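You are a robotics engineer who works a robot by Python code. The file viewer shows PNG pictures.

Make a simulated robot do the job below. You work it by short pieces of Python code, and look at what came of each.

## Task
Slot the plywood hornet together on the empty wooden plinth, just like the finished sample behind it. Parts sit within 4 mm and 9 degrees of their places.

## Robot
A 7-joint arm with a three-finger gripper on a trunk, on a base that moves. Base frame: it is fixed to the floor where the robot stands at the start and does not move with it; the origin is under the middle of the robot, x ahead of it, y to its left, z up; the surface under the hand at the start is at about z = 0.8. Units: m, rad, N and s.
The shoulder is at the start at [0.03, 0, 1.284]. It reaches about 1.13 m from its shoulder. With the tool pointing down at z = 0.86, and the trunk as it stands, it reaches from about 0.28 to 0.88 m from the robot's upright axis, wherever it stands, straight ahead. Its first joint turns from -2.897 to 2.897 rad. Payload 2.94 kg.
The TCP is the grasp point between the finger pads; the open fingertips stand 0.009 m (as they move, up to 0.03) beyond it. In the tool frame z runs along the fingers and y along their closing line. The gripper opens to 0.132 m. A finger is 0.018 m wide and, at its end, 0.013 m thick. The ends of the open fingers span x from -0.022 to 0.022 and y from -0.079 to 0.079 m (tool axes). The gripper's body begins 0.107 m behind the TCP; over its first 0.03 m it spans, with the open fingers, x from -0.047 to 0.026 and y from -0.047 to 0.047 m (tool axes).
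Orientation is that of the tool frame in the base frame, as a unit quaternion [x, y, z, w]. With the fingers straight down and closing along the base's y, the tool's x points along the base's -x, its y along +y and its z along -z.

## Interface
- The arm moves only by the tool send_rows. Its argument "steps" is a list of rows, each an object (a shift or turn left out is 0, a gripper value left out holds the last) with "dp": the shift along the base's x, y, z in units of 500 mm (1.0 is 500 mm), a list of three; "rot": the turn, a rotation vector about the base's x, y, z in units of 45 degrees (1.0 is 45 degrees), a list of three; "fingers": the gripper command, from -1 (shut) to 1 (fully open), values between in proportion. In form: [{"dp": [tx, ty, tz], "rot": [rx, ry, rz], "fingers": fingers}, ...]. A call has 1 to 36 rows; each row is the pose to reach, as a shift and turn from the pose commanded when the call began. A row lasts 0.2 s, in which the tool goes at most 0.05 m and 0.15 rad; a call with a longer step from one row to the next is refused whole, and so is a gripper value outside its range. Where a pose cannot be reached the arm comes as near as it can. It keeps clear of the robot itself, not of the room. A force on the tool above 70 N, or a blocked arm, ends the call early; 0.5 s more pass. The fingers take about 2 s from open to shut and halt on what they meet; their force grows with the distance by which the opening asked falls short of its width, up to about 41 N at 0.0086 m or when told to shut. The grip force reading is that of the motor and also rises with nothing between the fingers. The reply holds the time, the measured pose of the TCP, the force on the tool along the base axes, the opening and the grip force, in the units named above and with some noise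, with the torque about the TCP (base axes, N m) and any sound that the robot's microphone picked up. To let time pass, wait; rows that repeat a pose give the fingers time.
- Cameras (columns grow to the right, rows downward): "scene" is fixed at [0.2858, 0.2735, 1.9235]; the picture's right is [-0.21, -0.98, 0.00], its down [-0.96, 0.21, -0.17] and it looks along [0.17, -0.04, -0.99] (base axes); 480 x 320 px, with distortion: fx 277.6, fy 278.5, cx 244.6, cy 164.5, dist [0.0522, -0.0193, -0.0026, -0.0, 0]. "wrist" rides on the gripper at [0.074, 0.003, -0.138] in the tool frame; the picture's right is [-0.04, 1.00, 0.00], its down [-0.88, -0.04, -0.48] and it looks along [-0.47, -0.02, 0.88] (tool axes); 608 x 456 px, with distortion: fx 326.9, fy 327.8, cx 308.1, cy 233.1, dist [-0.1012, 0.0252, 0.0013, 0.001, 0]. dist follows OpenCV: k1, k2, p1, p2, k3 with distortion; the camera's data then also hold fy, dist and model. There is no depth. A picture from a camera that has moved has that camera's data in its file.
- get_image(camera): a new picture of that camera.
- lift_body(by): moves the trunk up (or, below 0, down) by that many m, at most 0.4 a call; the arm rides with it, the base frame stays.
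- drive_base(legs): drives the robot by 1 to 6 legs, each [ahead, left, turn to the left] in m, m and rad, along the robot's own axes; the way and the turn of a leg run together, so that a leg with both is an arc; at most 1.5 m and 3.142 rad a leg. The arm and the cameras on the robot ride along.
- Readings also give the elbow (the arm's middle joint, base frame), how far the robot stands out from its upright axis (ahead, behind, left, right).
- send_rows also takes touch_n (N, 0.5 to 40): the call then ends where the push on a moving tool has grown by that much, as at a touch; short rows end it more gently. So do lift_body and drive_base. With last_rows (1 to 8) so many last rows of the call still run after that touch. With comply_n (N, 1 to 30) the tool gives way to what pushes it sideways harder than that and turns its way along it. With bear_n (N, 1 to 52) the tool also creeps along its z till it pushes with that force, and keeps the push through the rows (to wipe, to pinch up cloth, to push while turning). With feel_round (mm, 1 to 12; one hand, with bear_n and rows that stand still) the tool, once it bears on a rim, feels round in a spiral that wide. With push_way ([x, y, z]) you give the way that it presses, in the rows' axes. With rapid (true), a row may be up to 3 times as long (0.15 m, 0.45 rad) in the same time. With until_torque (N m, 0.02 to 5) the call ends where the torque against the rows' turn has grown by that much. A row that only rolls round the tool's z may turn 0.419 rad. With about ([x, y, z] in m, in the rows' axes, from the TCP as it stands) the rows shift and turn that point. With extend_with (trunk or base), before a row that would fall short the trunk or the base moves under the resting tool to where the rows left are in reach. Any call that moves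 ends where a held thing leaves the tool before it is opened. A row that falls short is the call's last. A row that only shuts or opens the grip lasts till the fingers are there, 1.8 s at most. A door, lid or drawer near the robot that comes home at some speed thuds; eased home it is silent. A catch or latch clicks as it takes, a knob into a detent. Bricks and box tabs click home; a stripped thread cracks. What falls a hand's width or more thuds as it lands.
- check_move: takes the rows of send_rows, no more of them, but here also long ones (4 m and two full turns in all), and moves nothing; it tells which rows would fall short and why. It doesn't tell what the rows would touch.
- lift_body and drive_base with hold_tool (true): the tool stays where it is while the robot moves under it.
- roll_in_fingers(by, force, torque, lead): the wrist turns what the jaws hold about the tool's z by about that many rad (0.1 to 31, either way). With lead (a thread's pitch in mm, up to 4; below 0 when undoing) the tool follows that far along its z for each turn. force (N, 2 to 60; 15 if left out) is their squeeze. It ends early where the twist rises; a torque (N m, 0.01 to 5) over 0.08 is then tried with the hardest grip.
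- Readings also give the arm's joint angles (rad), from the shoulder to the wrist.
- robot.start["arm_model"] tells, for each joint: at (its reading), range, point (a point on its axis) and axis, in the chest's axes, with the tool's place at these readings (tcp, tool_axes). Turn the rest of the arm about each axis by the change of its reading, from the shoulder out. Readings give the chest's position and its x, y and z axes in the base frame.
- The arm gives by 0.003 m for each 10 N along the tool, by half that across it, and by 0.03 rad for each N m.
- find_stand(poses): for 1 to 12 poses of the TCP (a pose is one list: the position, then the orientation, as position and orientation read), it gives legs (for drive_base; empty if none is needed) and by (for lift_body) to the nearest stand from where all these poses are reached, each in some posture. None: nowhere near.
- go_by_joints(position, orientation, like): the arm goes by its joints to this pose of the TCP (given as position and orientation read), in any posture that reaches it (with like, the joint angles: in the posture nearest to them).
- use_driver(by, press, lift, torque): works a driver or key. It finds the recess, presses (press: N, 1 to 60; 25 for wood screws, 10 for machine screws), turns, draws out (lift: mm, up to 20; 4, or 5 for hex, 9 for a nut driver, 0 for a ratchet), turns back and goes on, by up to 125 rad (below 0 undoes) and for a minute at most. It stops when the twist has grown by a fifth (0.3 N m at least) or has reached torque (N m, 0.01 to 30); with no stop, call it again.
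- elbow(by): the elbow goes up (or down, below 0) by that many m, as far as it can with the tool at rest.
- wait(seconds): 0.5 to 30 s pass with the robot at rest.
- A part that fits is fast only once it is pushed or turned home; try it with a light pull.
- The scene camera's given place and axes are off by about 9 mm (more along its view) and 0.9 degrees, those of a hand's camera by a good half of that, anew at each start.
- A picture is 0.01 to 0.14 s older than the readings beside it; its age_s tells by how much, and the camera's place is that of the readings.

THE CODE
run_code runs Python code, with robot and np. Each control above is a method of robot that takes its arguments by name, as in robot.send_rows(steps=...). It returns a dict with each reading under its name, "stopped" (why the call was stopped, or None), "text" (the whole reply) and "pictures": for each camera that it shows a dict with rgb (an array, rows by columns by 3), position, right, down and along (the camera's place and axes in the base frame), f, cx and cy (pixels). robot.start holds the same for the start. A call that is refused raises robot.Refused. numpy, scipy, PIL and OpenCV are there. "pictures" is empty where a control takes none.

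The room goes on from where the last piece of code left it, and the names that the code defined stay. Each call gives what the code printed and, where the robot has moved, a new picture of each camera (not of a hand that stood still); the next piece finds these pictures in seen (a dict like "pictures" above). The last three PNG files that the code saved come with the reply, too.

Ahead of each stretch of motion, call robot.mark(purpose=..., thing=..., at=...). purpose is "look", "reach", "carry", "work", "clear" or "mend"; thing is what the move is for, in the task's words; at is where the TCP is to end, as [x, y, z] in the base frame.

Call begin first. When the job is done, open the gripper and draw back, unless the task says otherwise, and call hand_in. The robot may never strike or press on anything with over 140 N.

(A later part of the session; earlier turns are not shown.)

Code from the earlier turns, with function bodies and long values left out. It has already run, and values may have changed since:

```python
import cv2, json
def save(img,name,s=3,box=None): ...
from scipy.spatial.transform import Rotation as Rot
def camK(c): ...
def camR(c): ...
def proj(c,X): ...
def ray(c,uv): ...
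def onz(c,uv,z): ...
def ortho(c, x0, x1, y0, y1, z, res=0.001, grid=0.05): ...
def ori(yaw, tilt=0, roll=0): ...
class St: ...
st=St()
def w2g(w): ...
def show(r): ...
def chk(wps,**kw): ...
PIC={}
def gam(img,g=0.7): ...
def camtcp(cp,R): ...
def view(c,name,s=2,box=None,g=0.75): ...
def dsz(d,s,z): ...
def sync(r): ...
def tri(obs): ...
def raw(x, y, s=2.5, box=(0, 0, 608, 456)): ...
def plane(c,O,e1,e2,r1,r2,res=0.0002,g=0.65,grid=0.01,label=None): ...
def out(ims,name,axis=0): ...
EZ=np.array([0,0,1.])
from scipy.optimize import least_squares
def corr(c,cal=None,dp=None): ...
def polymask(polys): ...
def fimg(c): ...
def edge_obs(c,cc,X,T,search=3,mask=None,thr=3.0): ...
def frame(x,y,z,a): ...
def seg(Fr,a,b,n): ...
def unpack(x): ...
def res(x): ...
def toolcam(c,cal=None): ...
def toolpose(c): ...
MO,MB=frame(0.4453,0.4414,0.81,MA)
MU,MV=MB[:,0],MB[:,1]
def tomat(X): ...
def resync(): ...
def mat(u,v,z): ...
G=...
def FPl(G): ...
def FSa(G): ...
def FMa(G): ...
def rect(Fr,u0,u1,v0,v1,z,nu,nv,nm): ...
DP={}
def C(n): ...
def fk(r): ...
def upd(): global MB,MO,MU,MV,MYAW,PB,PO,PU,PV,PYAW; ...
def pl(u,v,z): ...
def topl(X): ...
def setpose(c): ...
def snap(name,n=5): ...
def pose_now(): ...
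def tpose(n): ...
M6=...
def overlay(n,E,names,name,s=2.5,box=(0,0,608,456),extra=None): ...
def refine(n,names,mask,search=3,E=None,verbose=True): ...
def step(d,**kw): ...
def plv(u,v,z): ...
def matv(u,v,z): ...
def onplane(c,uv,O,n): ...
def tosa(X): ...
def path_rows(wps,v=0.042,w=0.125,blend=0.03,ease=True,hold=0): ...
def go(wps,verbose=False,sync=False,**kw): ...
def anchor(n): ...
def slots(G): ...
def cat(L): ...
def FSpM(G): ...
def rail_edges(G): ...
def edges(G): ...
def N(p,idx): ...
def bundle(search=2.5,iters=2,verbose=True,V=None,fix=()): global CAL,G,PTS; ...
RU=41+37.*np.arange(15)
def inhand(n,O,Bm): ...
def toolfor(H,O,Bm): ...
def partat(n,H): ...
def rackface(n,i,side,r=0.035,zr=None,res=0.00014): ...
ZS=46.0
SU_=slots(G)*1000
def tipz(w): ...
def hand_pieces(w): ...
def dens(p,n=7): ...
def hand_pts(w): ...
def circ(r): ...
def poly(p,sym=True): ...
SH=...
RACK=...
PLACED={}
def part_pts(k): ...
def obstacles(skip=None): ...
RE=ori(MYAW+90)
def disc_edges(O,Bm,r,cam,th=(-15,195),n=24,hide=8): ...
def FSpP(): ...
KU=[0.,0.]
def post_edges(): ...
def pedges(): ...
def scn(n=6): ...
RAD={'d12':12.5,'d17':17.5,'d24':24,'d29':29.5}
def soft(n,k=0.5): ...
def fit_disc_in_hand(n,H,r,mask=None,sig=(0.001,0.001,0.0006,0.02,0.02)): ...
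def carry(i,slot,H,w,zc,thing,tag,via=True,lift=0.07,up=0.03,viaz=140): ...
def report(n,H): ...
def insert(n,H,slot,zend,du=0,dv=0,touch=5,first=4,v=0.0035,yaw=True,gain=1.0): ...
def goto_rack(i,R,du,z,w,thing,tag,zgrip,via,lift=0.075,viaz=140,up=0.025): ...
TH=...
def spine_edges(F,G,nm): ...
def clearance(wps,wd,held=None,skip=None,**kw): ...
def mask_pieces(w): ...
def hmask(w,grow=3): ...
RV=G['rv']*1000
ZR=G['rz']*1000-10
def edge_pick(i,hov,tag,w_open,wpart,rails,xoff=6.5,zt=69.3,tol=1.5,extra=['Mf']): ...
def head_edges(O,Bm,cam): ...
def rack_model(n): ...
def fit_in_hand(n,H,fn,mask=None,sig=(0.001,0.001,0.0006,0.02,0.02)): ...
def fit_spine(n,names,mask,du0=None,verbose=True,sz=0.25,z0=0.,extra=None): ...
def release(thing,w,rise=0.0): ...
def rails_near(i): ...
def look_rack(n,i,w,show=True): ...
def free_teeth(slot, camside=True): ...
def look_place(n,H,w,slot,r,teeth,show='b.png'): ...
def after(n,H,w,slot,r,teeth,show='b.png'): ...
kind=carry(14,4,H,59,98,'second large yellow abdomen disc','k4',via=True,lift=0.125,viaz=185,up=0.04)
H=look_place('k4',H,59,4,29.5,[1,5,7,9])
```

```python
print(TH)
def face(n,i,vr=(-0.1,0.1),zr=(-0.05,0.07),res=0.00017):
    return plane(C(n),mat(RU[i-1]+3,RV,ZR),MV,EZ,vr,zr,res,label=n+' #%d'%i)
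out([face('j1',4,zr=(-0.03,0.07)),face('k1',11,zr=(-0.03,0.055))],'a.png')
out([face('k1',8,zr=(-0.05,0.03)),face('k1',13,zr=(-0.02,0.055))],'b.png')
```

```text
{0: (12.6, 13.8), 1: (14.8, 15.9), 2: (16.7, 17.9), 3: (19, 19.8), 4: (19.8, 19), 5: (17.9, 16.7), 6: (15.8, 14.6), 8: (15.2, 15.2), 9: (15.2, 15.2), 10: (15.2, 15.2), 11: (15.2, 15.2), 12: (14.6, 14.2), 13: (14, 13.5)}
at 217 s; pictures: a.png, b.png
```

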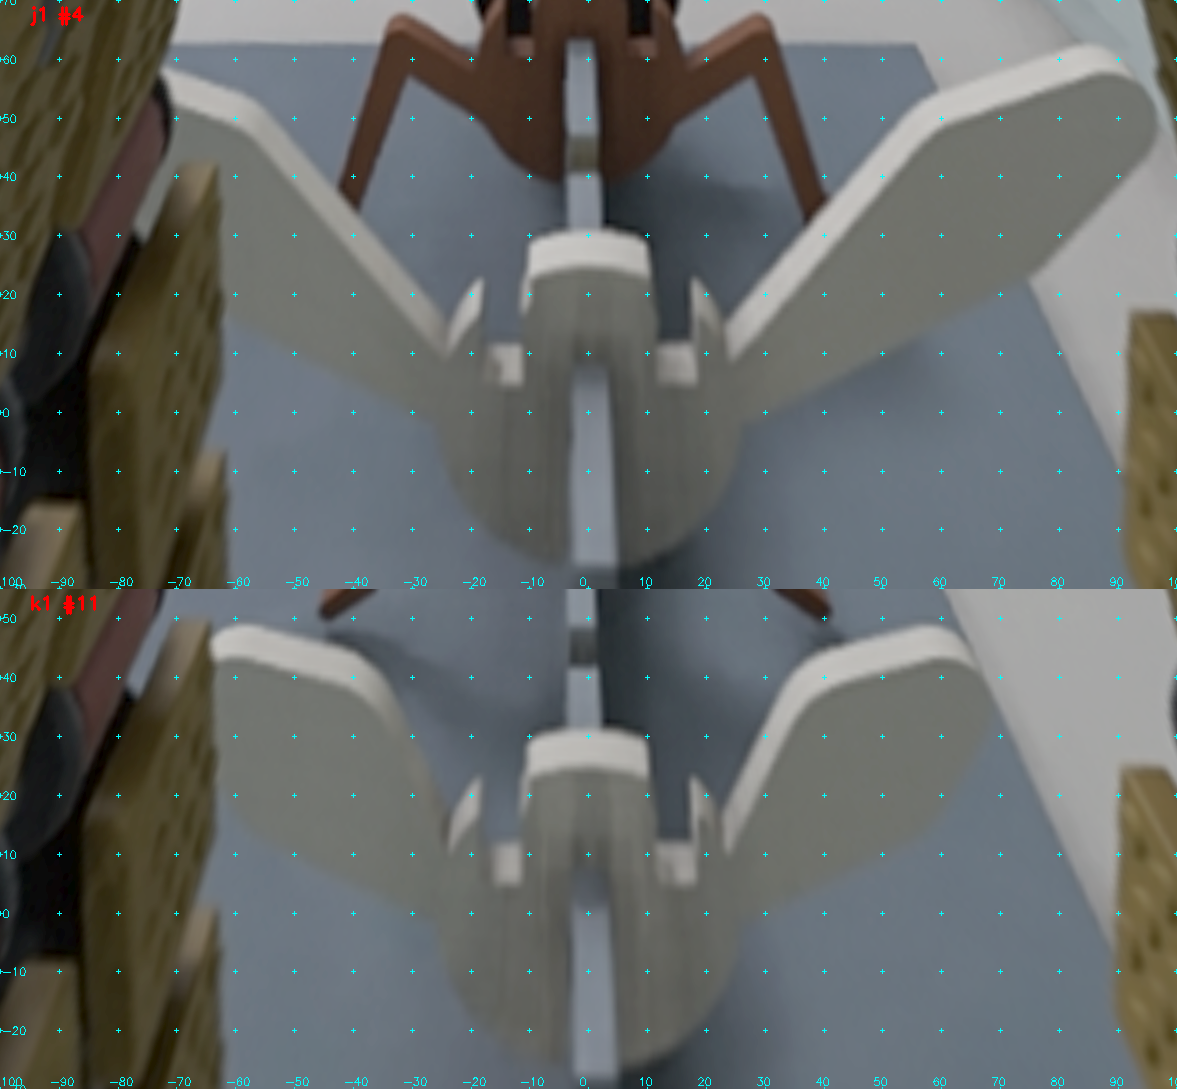

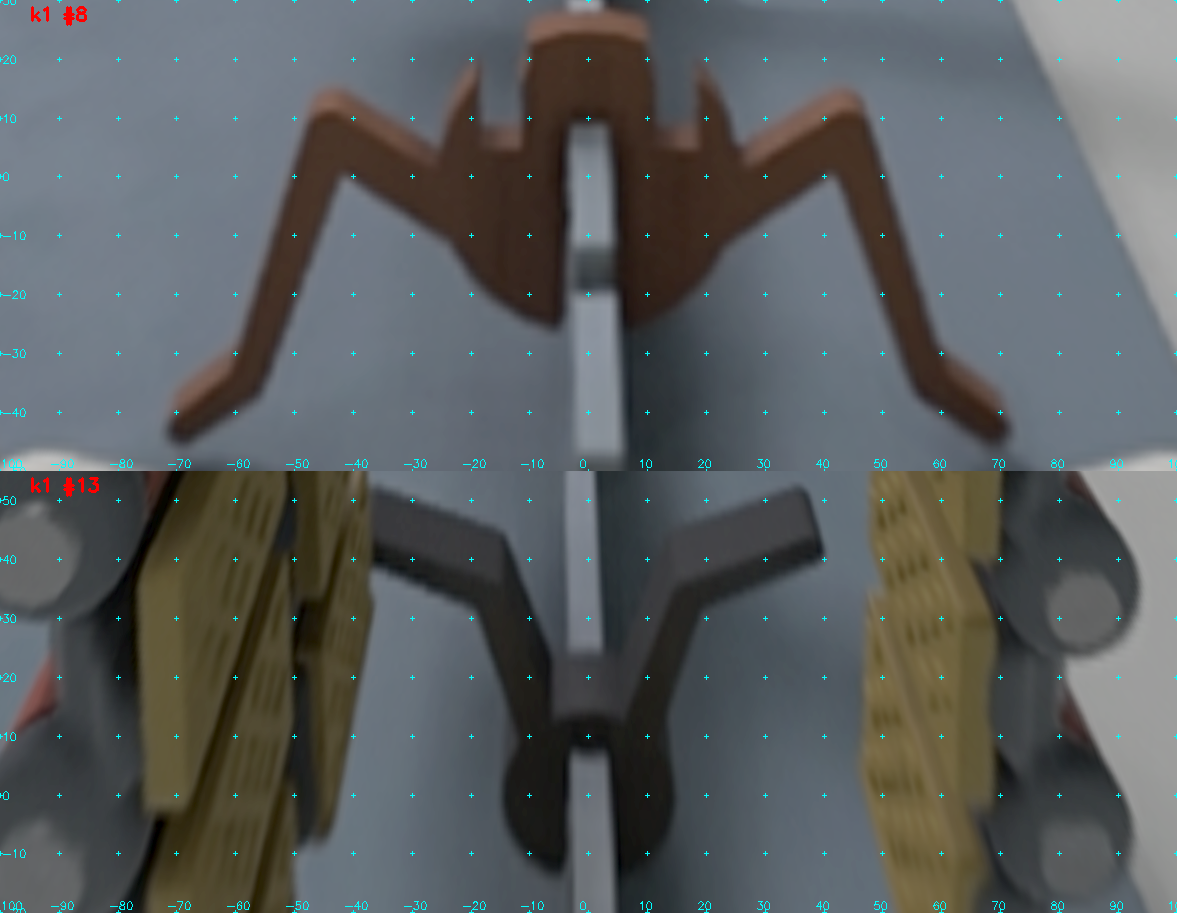

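```python
def arc(r,a0,a1,n): return [(r*np.cos(a),r*np.sin(a)) for a in np.radians(np.linspace(a0,a1,n))]
top=arc(25.3,90,63.6,4)+[(11.3,5.2),(17.8,5.2),(17.8,15.8),(18.9,17.0)]
HALF={'legs':top+arc(25.5,36,5,4)+[(42,10.8),(44.5,11.5),(47,9),(59.5,-32.3),(71,-40),(71.6,-43),(69,-45.2),(56,-37),(42,0.5)]+arc(25.5,-27,-80,6)+[(3.2,-23.5),(3.2,0),(0,0)],
 'wingL':top+arc(25.5,36,21,3)+[(56,44.5),(61,48.3),(85,57.5),(90,57.3),(95,53.5),(97,48),(94.5,41.5),(76,23)]+arc(25.5,-7,-80,8)+[(3.2,-23.5),(3.2,0),(0,0)],
 'wingS':top+arc(25.5,36,23,3)+[(34,31),(37,35.3),(41,37.8),(58,43.3),(63,43),(67,40),(69,35),(66.5,27),(59,15.5),(55,12)]+arc(25.5,-6,-80,8)+[(3.2,-23.5),(3.2,0),(0,0)],
 'ant':arc(14.2,90,68,3)+[(15,35.3),(38,44.2),(40,40.3),(19.3,31.6),(13.2,11)]+arc(14.3,20,-70,8)+[(3.2,-12),(3.2,0),(0,0)],
 'd29':arc(29.5,90,-81,30)+[(3.2,-27.7),(3.2,0),(0,0)]}
POLY={k:np.array(h+[(-v,z) for v,z in h[-2:0:-1]],float) for k,h in HALF.items()}
def rast(P_):
    m=np.zeros((1600,2200),np.uint8); cv2.fillPoly(m,[np.round(P_*10+[1100,800]).astype(np.int32)],1); return cv2.erode(m,np.ones((5,5),np.uint8)).astype(bool)
RAST={k:rast(p) for k,p in POLY.items()}
def resamp(P_,d):
    X=[];T=[]
    for a,b in zip(P_,np.roll(P_,-1,0)):
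        L=np.linalg.norm(b-a); n=max(1,int(round(L/d)))
        for t in (np.arange(n)+.5)/n: X.append(a+(b-a)*t); T.append((b-a)/L)
    return np.array(X),np.array(T)
for k in ['legs','wingL','wingS','ant']: SH[k]=np.concatenate([resamp(POLY[k],3)[0],POLY[k]])
def hidden(k,Q,cp):
    # Q, cp in part axes, mm
    D=cp-Q; D/=np.linalg.norm(D,axis=1,keepdims=True); S=Q[:,None]+D[:,None]*np.arange(0.6,130,0.6)[None,:,None]
    i=np.clip(np.round(S[...,2]*10+800).astype(int),0,1599); j=np.clip(np.round(S[...,1]*10+1100).astype(int),0,2199)
    return (RAST[k][i,j]&(np.abs(S[...,0])<2.97)).any(1)
def prism_edges(k,O,Bm,cam,d=3,cross=True,zmin=-99,vr=(-999,999)):
    P_=POLY[k]; cp=(cam-O)@Bm*1000; x,t=resamp(P_,d); X=[];T=[]
    for s in (-3,3): X.append(np.c_[np.full(len(x),s),x]); T.append(np.c_[np.zeros(len(x)),t])
    if cross:
        a=P_-np.roll(P_,1,0); b=np.roll(P_,-1,0)-P_; a/=np.linalg.norm(a,axis=1,keepdims=True); b/=np.linalg.norm(b,axis=1,keepdims=True)
        for p,aa,bb in zip(P_,a,b):
            w_=cp[1:]-p; sil=(aa[0]*w_[1]-aa[1]*w_[0])*(bb[0]*w_[1]-bb[1]*w_[0])<0
            if aa@bb<0.7 or sil: X.append(np.array([(s,*p) for s in (-1.3,0,1.3)])); T.append(np.array([(1,0,0)]*3))
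    X=np.concatenate(X); T=np.concatenate(T); D=cp-X; D/=np.linalg.norm(D,axis=1,keepdims=True)
    ok=~hidden(k,X,cp)&(np.abs((D*T).sum(1))<0.96)&(X[:,2]>zmin)&(X[:,1]>vr[0])&(X[:,1]<vr[1])
    return X[ok]/1000@Bm.T+O,T[ok]@Bm.T
def rack_model(n):
    E=edges(G); nm=[]; cam=C(n)['position']; uc=tomat(tpose(n)[0])[0]
    for i,k in RACK.items():
        if abs(RU[i-1]-uc)<60: E['d%d'%i]=prism_edges(k,mat(RU[i-1],RV,ZR),MB,cam); nm.append('d%d'%i)
    return E,nm
def goto_face(i,dv,z,w,thing,tag,zgrip,via,lift=0.075,viaz=140,up=0.025,R=None,minc=10):
    R=ori(MYAW) if R is None else R
    p0=st.p.copy(); tgt=mat(RU[i-1],RV+dv,z)
    wp=[(p0+[0,0,lift],None,None)]+([(via,Rot.from_rotvec((R*st.R.inv()).as_rotvec()*0.6)*st.R,w2g(w/1000))] if via is not None else [])+[(tgt+[0,0,up]+matv(-4,-10,0),R,w2g(w/1000)),(tgt,None,None)]
    kw=dict(blend=[0.04]+([0.1] if via is not None else [])+[0.025],v=[0.03]+([0.046] if via is not None else [])+[0.044,0.012],w=0.14)
    wn=st.r['grip_width']*1000; cl=clearance(wp,max(w,wn),**kw); cl2=clearance(wp,w,**kw); print(cl,cl2); assert min(cl[4:-6])>minc and min(cl2[4:-3])>minc
    robot.mark(purpose='reach',thing=thing,at=mat(RU[i-1],RV+dv,zgrip).tolist())
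    r=go(wp,**kw); snap(tag); return r
print(tomat(st.p))
PLACED[4]=kind; KU[1]=0.
release('second large yellow abdomen disc',70)
goto_face(1,0,122,24,'large black abdomen disc','l1',98,via=mat(-30,140,165),lift=0.08,up=0.035)
look_rack('l1',1,24)
```

```text
[-273.4  -66.6   78.9]
t 218.1 n 1 p [0.3378 0.7007 0.8874] F [-0.3, -0.3, 0.4] T [-0.05, 0.0, 0.01] w 0.0705 gf 0.1 | err mm [ 1.1 -1.1 -0. ] deg [-0.06  0.02  0.13] ['mean force: [-0.39, -0.13, 0.51]']
[4, 6, 20, 38, 46, 46, 57, 65, 77, 88, 97, 87, 73, 65, 60, 55, 48, 38, 30, 25, 23] [0, 0, 3, 27, 39, 45, 60, 71, 84, 93, 97, 98, 78, 63, 54, 46, 38, 29, 22, 18, 16]
t 222.8 n 21 p [0.709  0.4427 0.9301] F [-0.1, 0.4, -0.4] T [0.03, -0.01, -0.07] w 0.0246 gf 0.1 | err mm [ 0.8  0.4 -0.4] deg [-0.04  0.16  0.17] 
refine l1 274 rms px 0.37 [ 0.07 -0.    0.03] [ 0.55 -1.64 -0.12]
tcp [ 42.2 260.9 121.5]
at 223 s; pictures: scene, wrist, a.png
```

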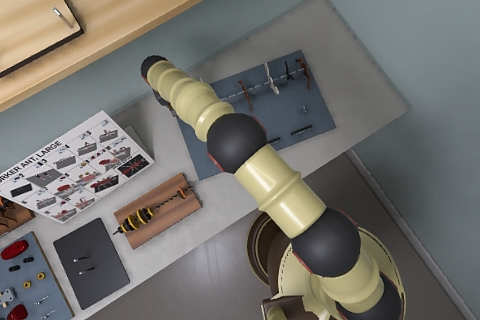

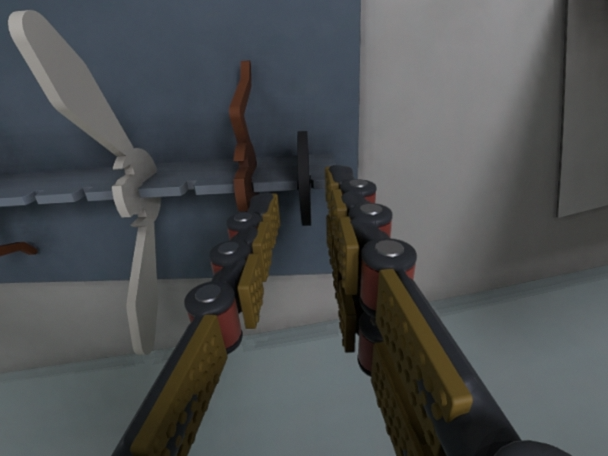

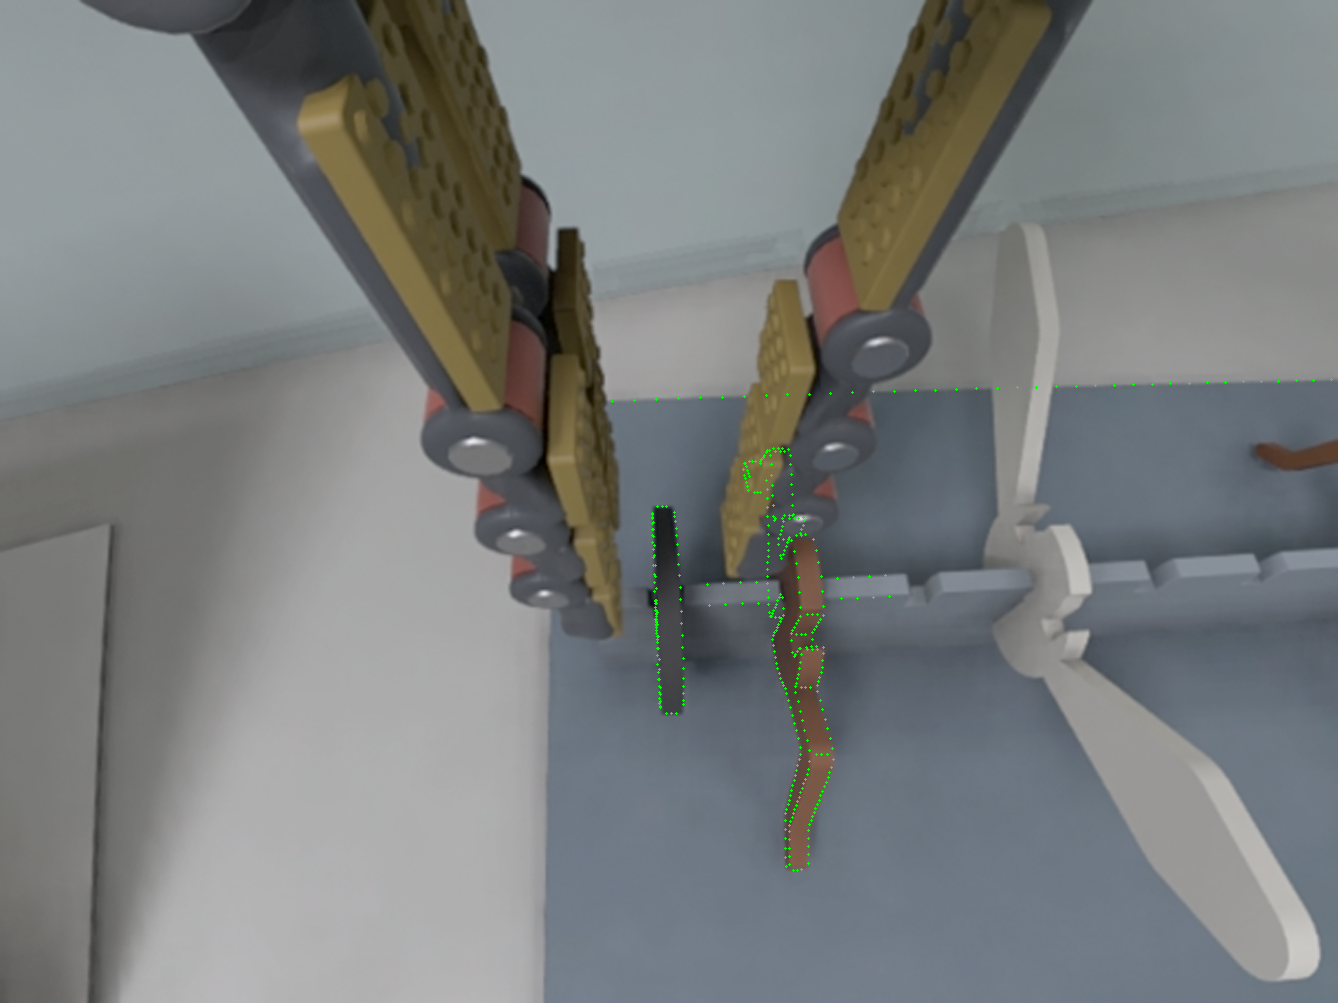

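```python
def face_down(i,hov,tag,w_open,zt,dv=0,extra=['Mf'],k=0.5,box=(200,60,420,300)):
    soft(hov,k); want=np.array([RU[i-1],RV+dv])
    r=go([(mat(*want,zt),ori(MYAW),None)],v=0.008,touch_n=6)
    n=tag+'2'; snap(n); DP[n]=DP[hov].copy(); E,nm=rack_model(n); rl=rails_near(i); nm=nm+extra+N('rn',rl)+N('rf',rl)
    refine(n,nm,hmask(w_open),E=E); got=tomat(tpose(n)[0]); print('tcp',got,'want',want,zt)
    overlay(n,E,nm,'a.png',4,box); return r,got-np.r_[want,zt]
def face_close(i,tag,d,gain=0.7,extra=['Mf'],box=(200,60,420,300)):
    d=np.array(d)*[gain,0,0]; d[np.abs(d)<0.4]=0
    r=go([(st.p-matv(*d),None,-1.)],ease=False)
    if r['grip_width']>0.008 or r['grasp_force']<20: r=go([(None,None,-1.)],ease=False)
    n=tag+'3'; snap(n); DP[n]=DP[tag+'2'].copy(); E,nm=rack_model(n); rl=rails_near(i); nm=nm+extra+N('rn',rl)+N('rf',rl)
    refine(n,nm,M6,E=E); print('tcp',tomat(tpose(n)[0])); overlay(n,E,nm,'b.png',4,box)
    H=inhand(n,mat(RU[i-1],RV,ZR),MB); print('H',(H[0]*1000).round(2),(H[1]*(ori(0).inv()*Rot.from_euler('z',-90,degrees=True)).inv()).as_rotvec(degrees=True).round(2)); return H
r,d=face_down(1,'l1','l',24,98.3); print(d)
```

```text
t 224.4 n 6 p [0.7062 0.444  0.9066] F [-0.5, -0.4, -0.3] T [-0.02, 0.03, 0.0] w 0.0246 gf 0.0 | err mm [-1.9  1.7 -0.2] deg [-0.07  0.15  0.18] 
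refine l2 255 rms px 0.41 [0.14 0.01 0.06] [ 1.7  -0.79 -0.34]
tcp [ 39.7 259.6  97.7] want [ 41.         259.67709288] 98.3
[-1.3        -0.07709288 -0.6       ]
at 224 s; pictures: scene, wrist, a.png
```

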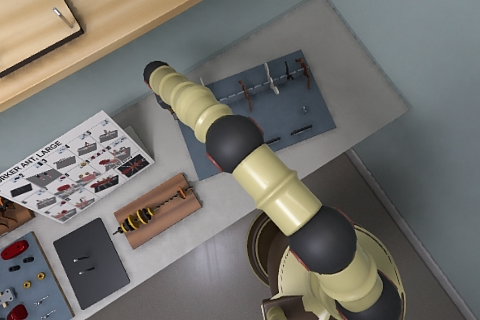

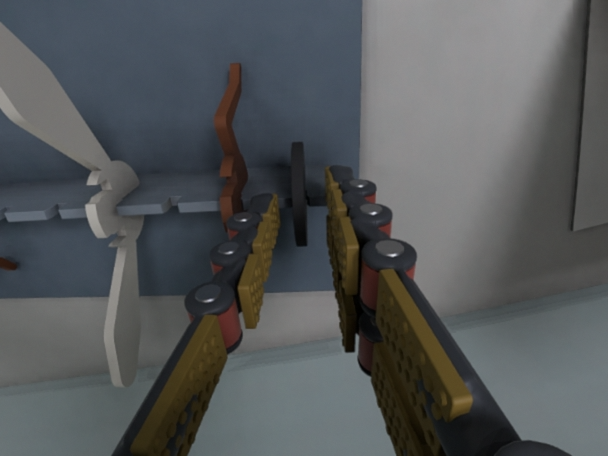

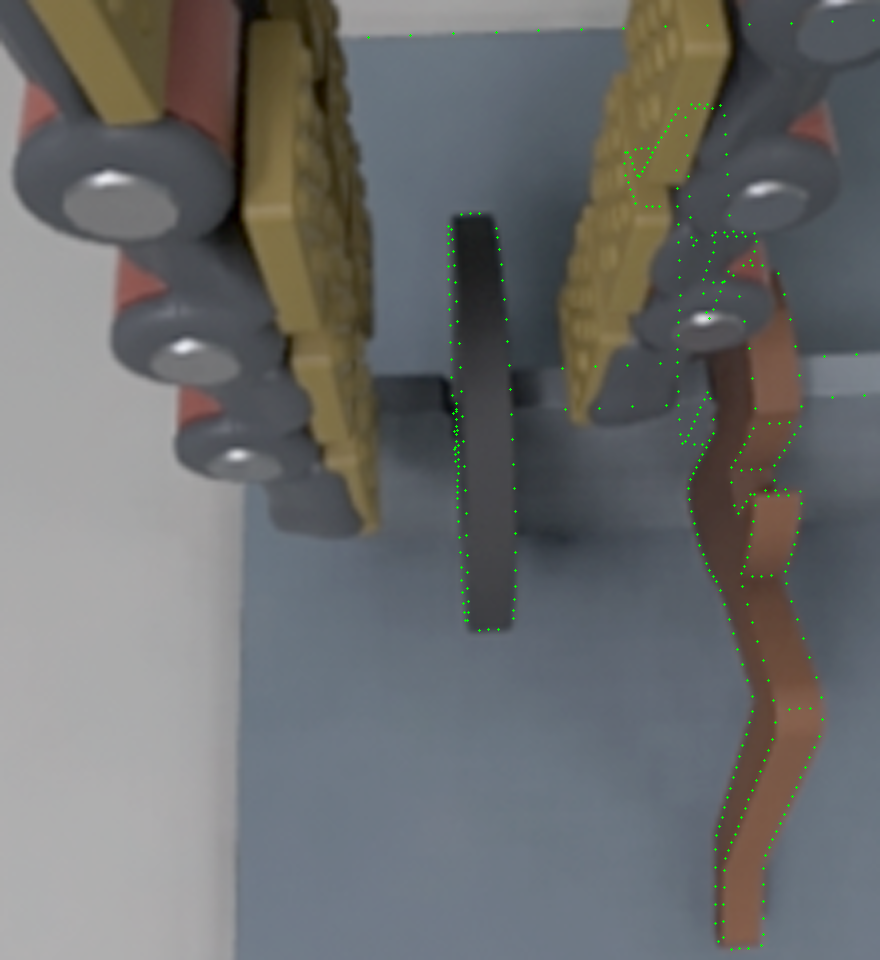

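```python
H=face_close(1,'l',d)
```

```text
t 225.6 n 1 p [0.7062 0.4436 0.9067] F [1.5, -0.5, 0.6] T [0.0, -0.05, 0.04] w 0.0058 gf 36.2 | err mm [-2.1  2.2 -0.1] deg [-0.07  0.14  0.18] 
refine l3 196 rms px 0.38 [-0.02 -0.07 -0.12] [ 1.7  -0.23 -0.6 ]
tcp [ 40.2 259.8  97.7]
H [ 0.02 -0.78 46.42] [-0.08 -0.09  0.07]
at 226 s; pictures: scene, wrist, b.png
```

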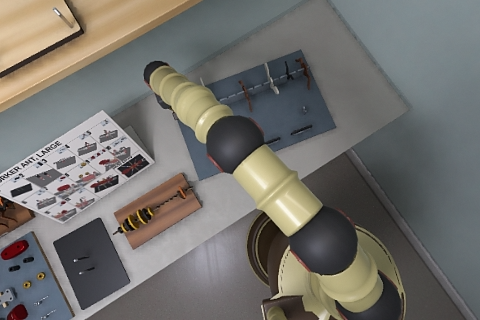

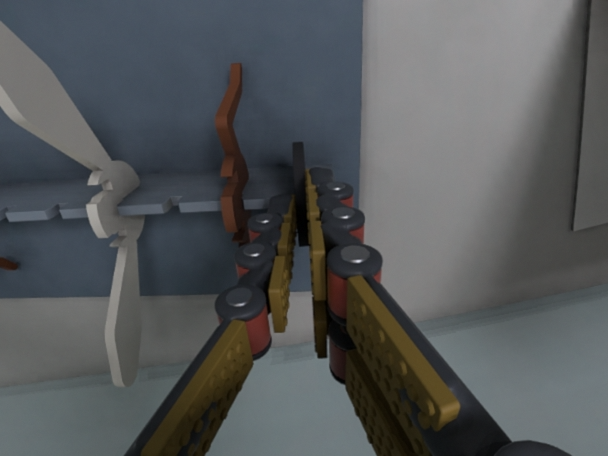

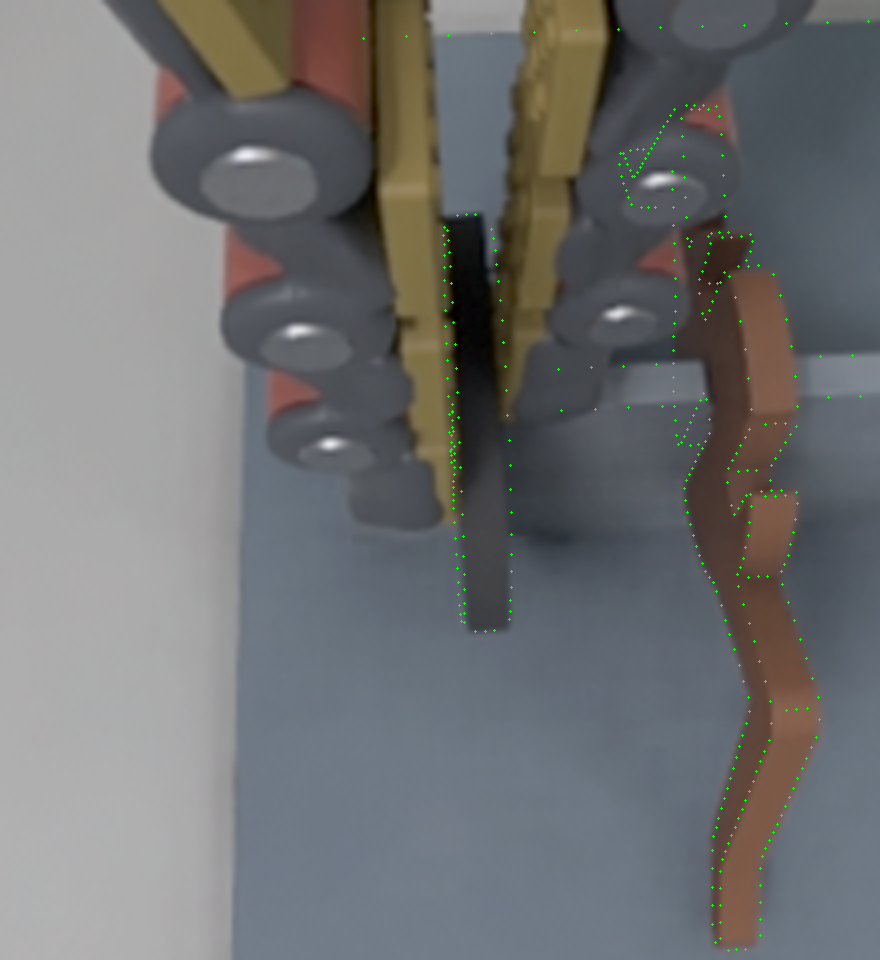

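```python
def carry(i,slot,H,w,zc,thing,tag,via=None,lift=0.07,up=0.03,lead=(3,-3),minc=10,zend=ZS):
    kind=RACK.pop(i); held=H[1].apply(part_pts(kind))+H[0]; p0=st.p.copy()
    tgt,Rt=toolfor(H,pl(SU_[slot-1]+KU[0],KU[1],zc),PB); hv=via is not None
    wp=[(p0+[0,0,lift],None,None)]+([(via,None,None)] if hv else [])+[(tgt+[0,0,up]+plv(*lead,0),Rt,None),(tgt,None,None)]
    kw=dict(blend=[0.035]+([0.1] if hv else [])+[0.025],v=[0.022]+([0.044] if hv else [])+[0.044,0.012])
    cl=clearance(wp,w,held,**kw); print(cl)
    if min(min(x) for x in cl[5:-4])<minc: RACK[i]=kind; raise Exception('clearance')
    robot.mark(purpose='carry',thing=thing,at=(tgt-[0,0,(zc-zend)/1000]).tolist())
    r=go(wp,**kw); snap(tag); return kind
def fit_prism(n,H,kind,mask=None,sig=(0.001,0.0004,0.0004,0.005,0.02,0.02),**kw):
    t=toolcam(PIC[n]); x=np.zeros(6)
    def HH(x): return H[0]+H[1].apply(x[:3]),H[1]*Rot.from_rotvec(x[3:])
    for s in (3,2,1.5):
        h=HH(x); X,T=prism_edges(kind,h[0],h[1].as_matrix(),t['position'],d=2,**kw); uv,nn,ok=edge_obs(PIC[n],t,X,T,search=s,mask=mask,thr=3); L=h[1].inv().apply(X-h[0])[ok]
        def res(x):
            h=HH(x); e=((proj(t,h[1].apply(L)+h[0])-uv[ok])*nn[ok]).sum(1)/0.5; return np.r_[e/(1+e*e/4)**.3,x/np.array(sig)]
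        x=least_squares(res,x,x_scale=0.001).x
    print('in-hand shift mm',(x[:3]*1000).round(2),'deg',np.degrees(x[3:]).round(2),ok.sum(),len(ok)); return HH(x)
def side_look(n,H,kind,slots_,teeth,placed=(),show='a.png',mask=None,box=(130,0,480,330),fit=True,s=3.2,**kw):
    mask=M6 if mask is None else mask
    refine(n,['Pn','Pf','Pl','Pr'],mask,E=pedges()); cam=C(n)['position']
    sn=N('qv',slots_)+N('qb',slots_)+N('qn',teeth)+N('qf',teeth)+N('qx',teeth)
    ex=[prism_edges(PLACED[j],pl(SU_[j-1],0,ZS),PB,cam,d=4,zmin=0) if PLACED[j] in POLY else disc_edges(pl(SU_[j-1],0,ZS),PB,RAD[PLACED[j]],cam,th=(30,170),n=10) for j in placed]
    fit_spine(n,sn,mask,du0=[-2,-1,0,1,2],extra=ex)
    E=pedges(); nm=['Pn','Pf','Pl','Pr']+sn
    if H is not None:
        if fit: H=fit_prism(n,H,kind,**kw)
        O,Rk=report(n,H); E['d']=prism_edges(kind,O,Rk.as_matrix(),cam); nm.append('d')
    overlay(n,E,nm,show,s,box,extra=[e[0]+plv(*KU,0) for e in ex]); return H
soft('l3')
kind=carry(1,5,H,6,99,'large black abdomen disc','l4',via=mat(-30,140,185),lift=0.075,up=0.035,zend=58)
H2=side_look('l4',H,kind,[9,10],[9],placed=[3,4,6,7,8])
```

```text
[(10, 21), (19, 12), (30, 2), (49, 12), (68, 31), (90, 51), (111, 81), (105, 105), (104, 90), (108, 78), (96, 66), (87, 52), (75, 37), (74, 27), (68, 21), (57, 14), (49, 10), (44, 5), (41, 3)]
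t 229.8 n 19 p [0.3417 0.682  0.9714] F [0.4, 0.1, -0.2] T [-0.01, 0.0, -0.02] w 0.0058 gf 40.4 | err mm [-1.2  1.1  0.9] deg [ 0.05  0.16 -0.05] 
refine l4 101 rms px 0.18 [-0.09  0.07 -0.12] [-0.4  -0.26  0.29]
l4 spine shift [ 0.19  0.43 -0.12] inliers 100 of 109 178
in-hand shift mm [-0.28 -0.56 -1.1 ] deg [-0.   -1.01 -0.5 ] 133 179
part at [-65.9  -2.3  99. ] deg [-0.23 -0.97 -0.67]
at 230 s; pictures: scene, wrist, a.png
```

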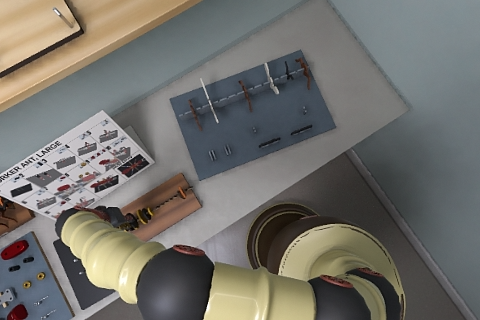

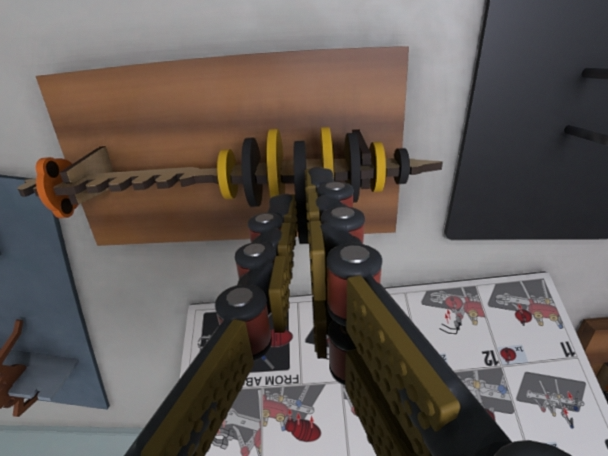

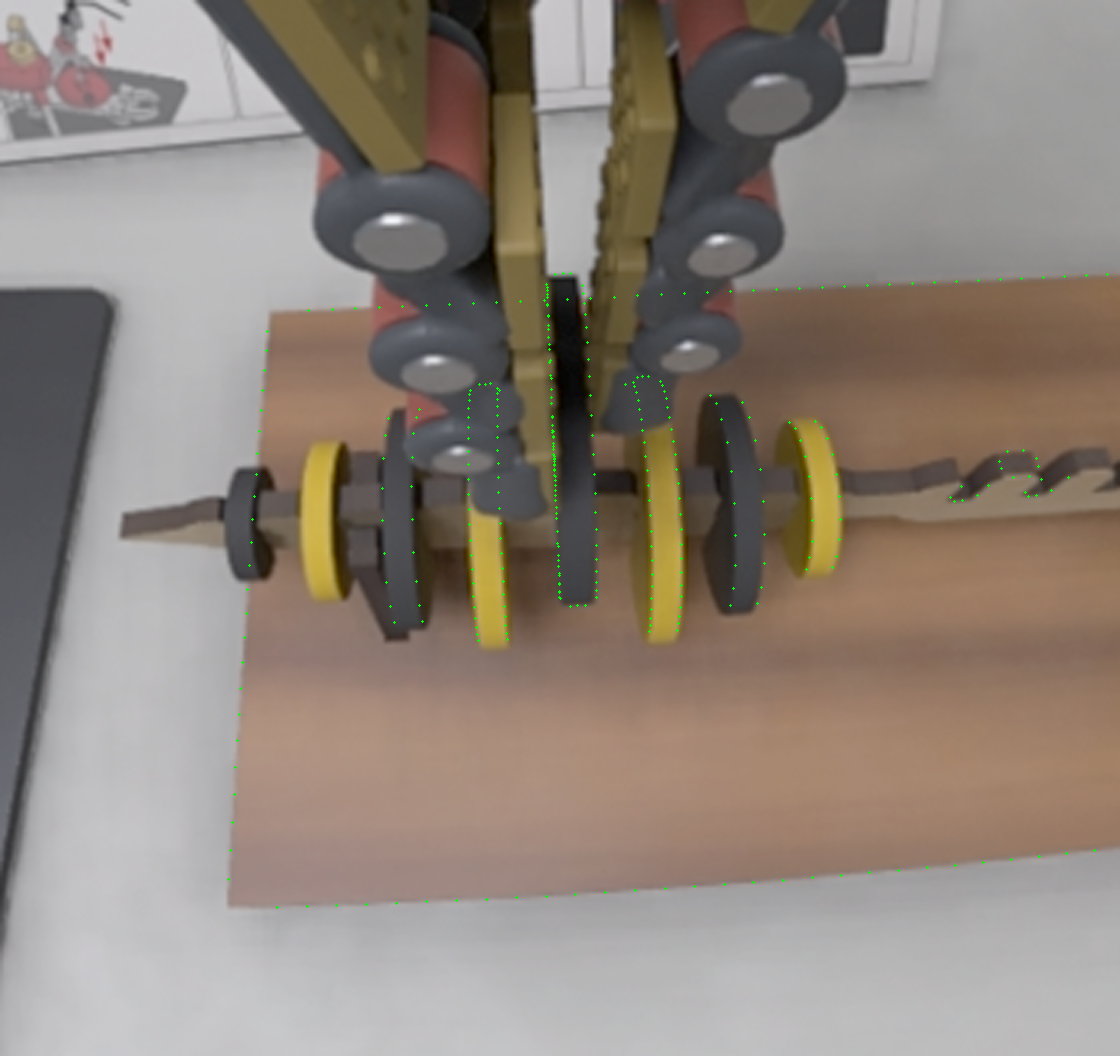

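```python
def ends(n,H):
    t=toolcam(PIC[n]); O,Bm=H[0],H[1].as_matrix(); cp=(t['position']-O)@Bm*1000; o=[]
    dd=np.hypot(cp[1],cp[2]); a0=np.arctan2(cp[2],cp[1])
    for s in (1,-1):
        a=a0+s*np.arccos(29.5/dd); X=np.array([(x,29.5*np.cos(a),29.5*np.sin(a)) for x in (-1.5,-0.5,0.5,1.5)])/1000@Bm.T+O
        uv,nn,ok=edge_obs(PIC[n],t,X,np.tile(Bm[:,0],(4,1)),search=3); o.append((uv[:,1].round(2),proj(t,X)[:,1].mean().round(2)))
    return o
for n in ('l3','l4'): print(n,ends(n,H))
ims=[cv2.resize(gam(PIC[n]['rgb'][130:260,275:335],0.55)[::-1,::-1].copy(),None,fx=8,fy=8,interpolation=cv2.INTER_CUBIC) for n in ('l3','l4')]
out(ims,'a.png',1)
```

```text
l3 [(array([141.36, 141.4 , 141.5 , 141.58]), np.float64(141.63)), (array([245.53, 245.71, 245.96, 246.14]), np.float64(245.75))]
l4 [(array([140.33, 140.41, 140.45, 140.55]), np.float64(141.63)), (array([243.33, 243.35, 243.41, 243.42]), np.float64(245.75))]
at 230 s; pictures: a.png
```

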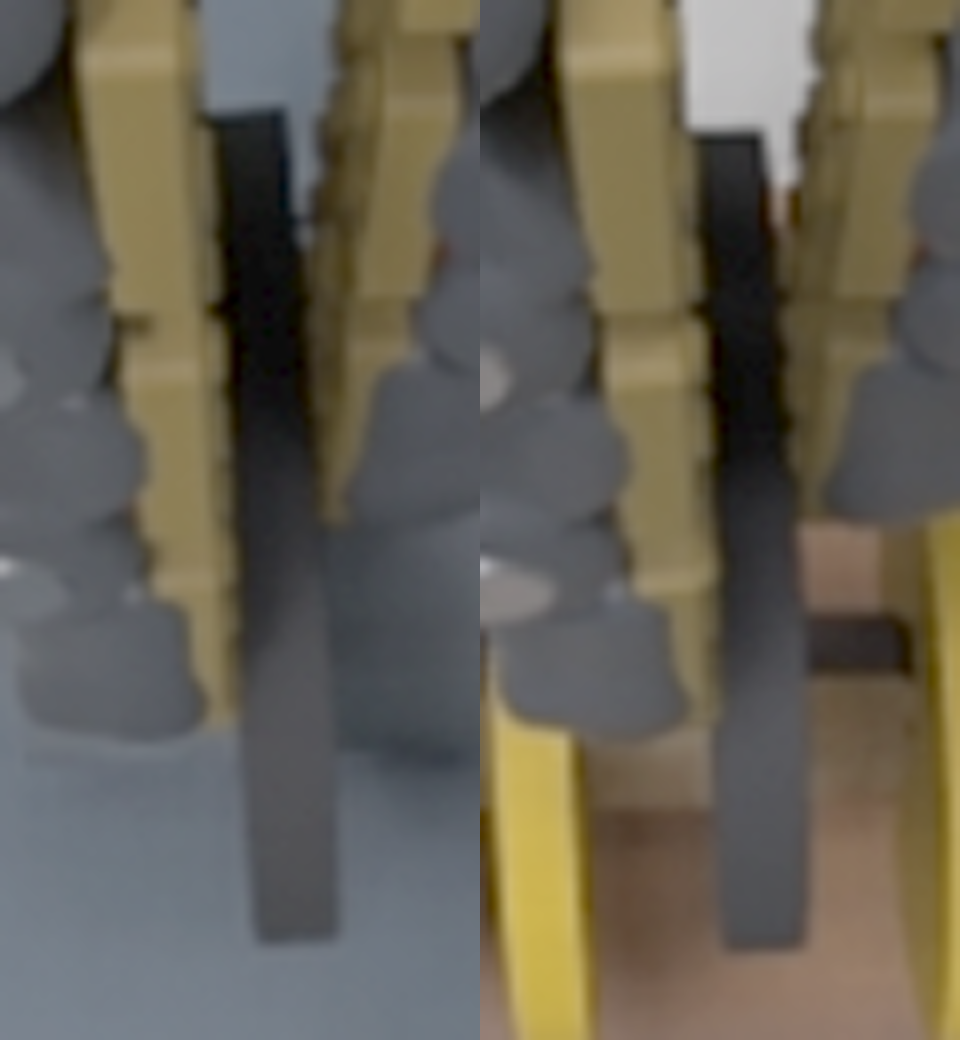

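```python
Hs=(H[0]+H[1].apply([-0.0003,0,-0.0026]),H[1]*Rot.from_rotvec([0,np.radians(-0.4),np.radians(-0.5)]))
report('l4',Hs)
r=insert('l4',Hs,5,56.3,du=0.1,dv=0.3,touch=4,first=3,v=0.004,gain=0.8)
snap('l5'); H3=side_look('l5',Hs,kind,[9,10],[9],placed=[3,4,6,7,8]); print(ends('l5',H)); print(topl(tpose('l5')[0]))
```

```text
part at [-65.9  -1.7  97.5] deg [-0.23 -0.36 -0.67]
correction [0.8 1.6] down 41.2
t 232.6 n 12 p [0.3428 0.6816 0.9276] F [0.2, -0.1, 0.5] T [0.01, 0.01, 0.0] w 0.0058 gf 40.3 | err mm [-1.9  0.9 -1.7] deg [-0.2  -0.25 -0.17] 
refine l5 98 rms px 0.15 [-0.09 -0.03 -0.04] [0.02 0.3  1.4 ]
l5 spine shift [ 0.02  0.46 -0.2 ] inliers 95 of 105 179
in-hand shift mm [ 0.05  0.05 -0.34] deg [ 0.   -0.42  0.07] 126 180
part at [-65.2   0.4  54.5] deg [ 0.16 -1.19 -0.1 ]
[(array([140.37, 140.44, 140.47, 140.55]), np.float64(141.63)), (array([243.43, 243.46, 243.5 , 243.48]), np.float64(245.75))]
[-66.1   0.3 103.9]
at 233 s; pictures: scene, wrist, a.png
```

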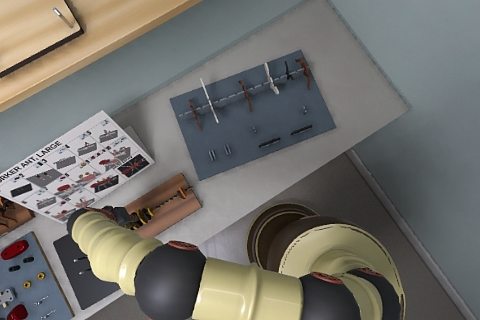

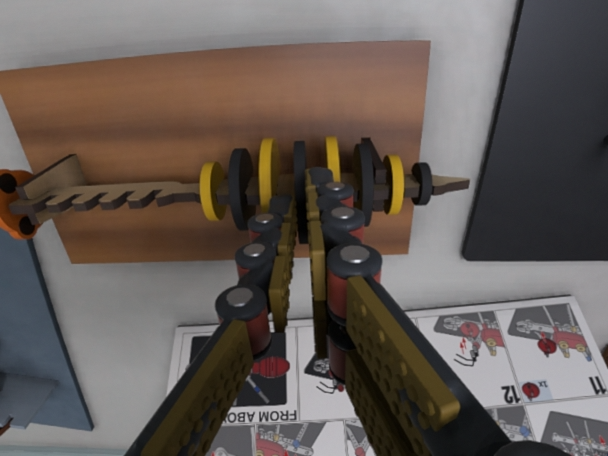

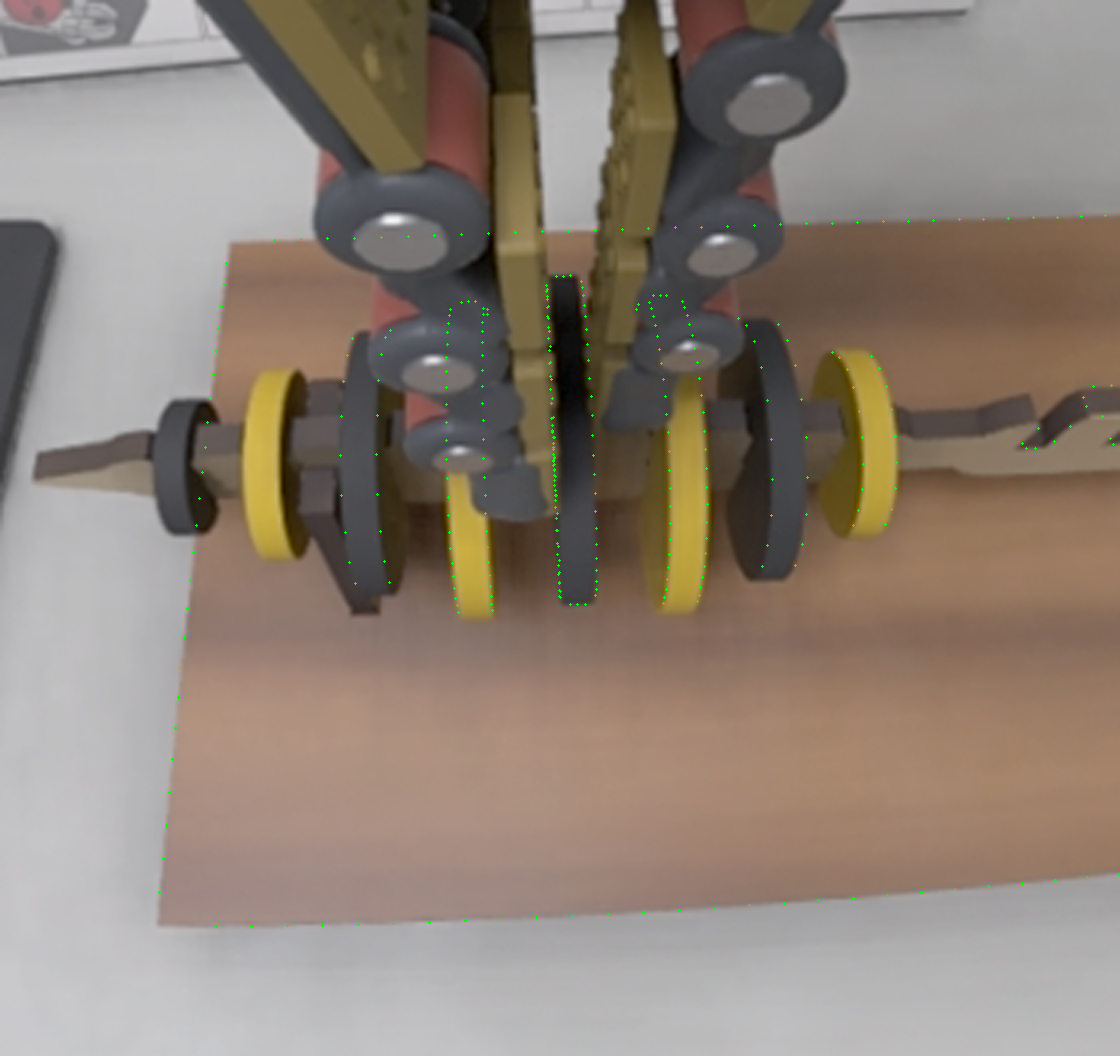

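```python
PLACED[5]=kind
release('large black abdomen disc',14,rise=0.0015)
snap('l6'); side_look('l6',None,kind,[9,10],[9],placed=[3,4,5,6,7,8],mask=hmask(14))
```

```text
t 234.2 n 4 p [0.3434 0.6823 0.9311] F [0.0, 0.0, 0.2] T [-0.02, -0.01, 0.02] w 0.0141 gf 0.1 | err mm [-1.3  1.6  0.3] deg [-0.25 -0.16 -0.12] 
refine l6 98 rms px 0.17 [-0.05 -0.03 -0.09] [ 0.29 -0.03  0.55]
l6 spine shift [0.03 0.37 0.03] inliers 105 of 146 229
at 234 s; pictures: scene, wrist, a.png
```

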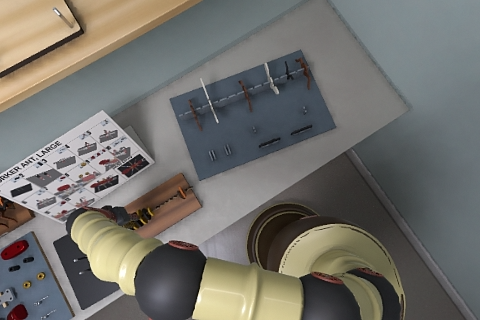

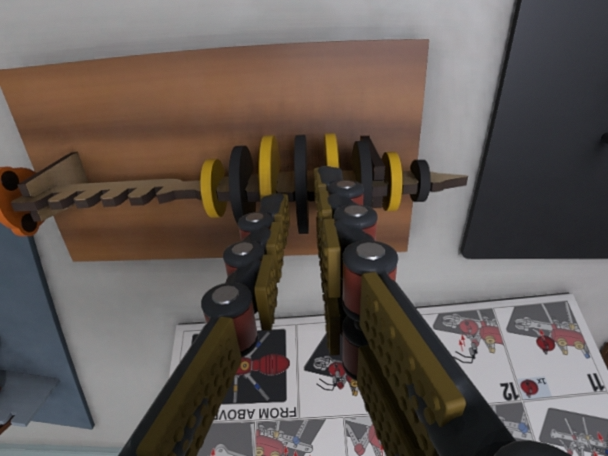

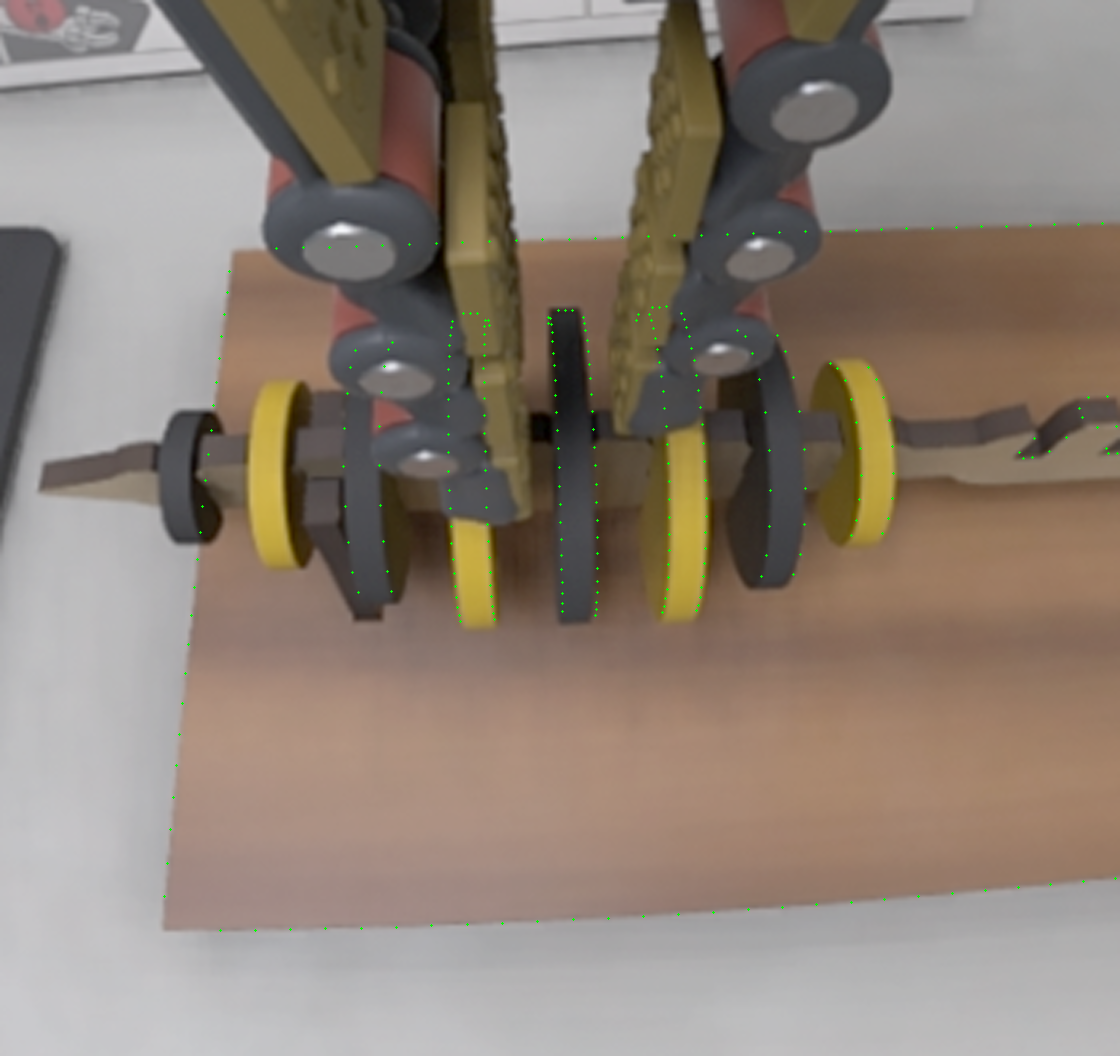

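```python
goto_face(2,0,117,20,'first pair of legs','m1',91,via=mat(-30,140,165),lift=0.05,up=0.03)
look_rack('m1',2,20)
```

```text
[6, 21, 41, 51, 63, 79, 95, 91, 94, 87, 62, 44, 37, 28, 20, 16, 14] [6, 21, 41, 51, 63, 79, 95, 91, 94, 87, 62, 44, 37, 28, 20, 16, 14]
t 238.0 n 17 p [0.7142 0.4041 0.9251] F [0.4, -0.3, -0.2] T [-0.01, -0.01, 0.04] w 0.0199 gf 0.0 | err mm [ 0.3 -1.6 -0.4] deg [-0.15 -0.15  0.28] 
refine m1 269 rms px 0.25 [ 0.16 -0.05 -0.02] [ 0.97 -0.01 -0.26]
tcp [ 79.5 260.8 116.4]
at 238 s; pictures: scene, wrist, a.png
```

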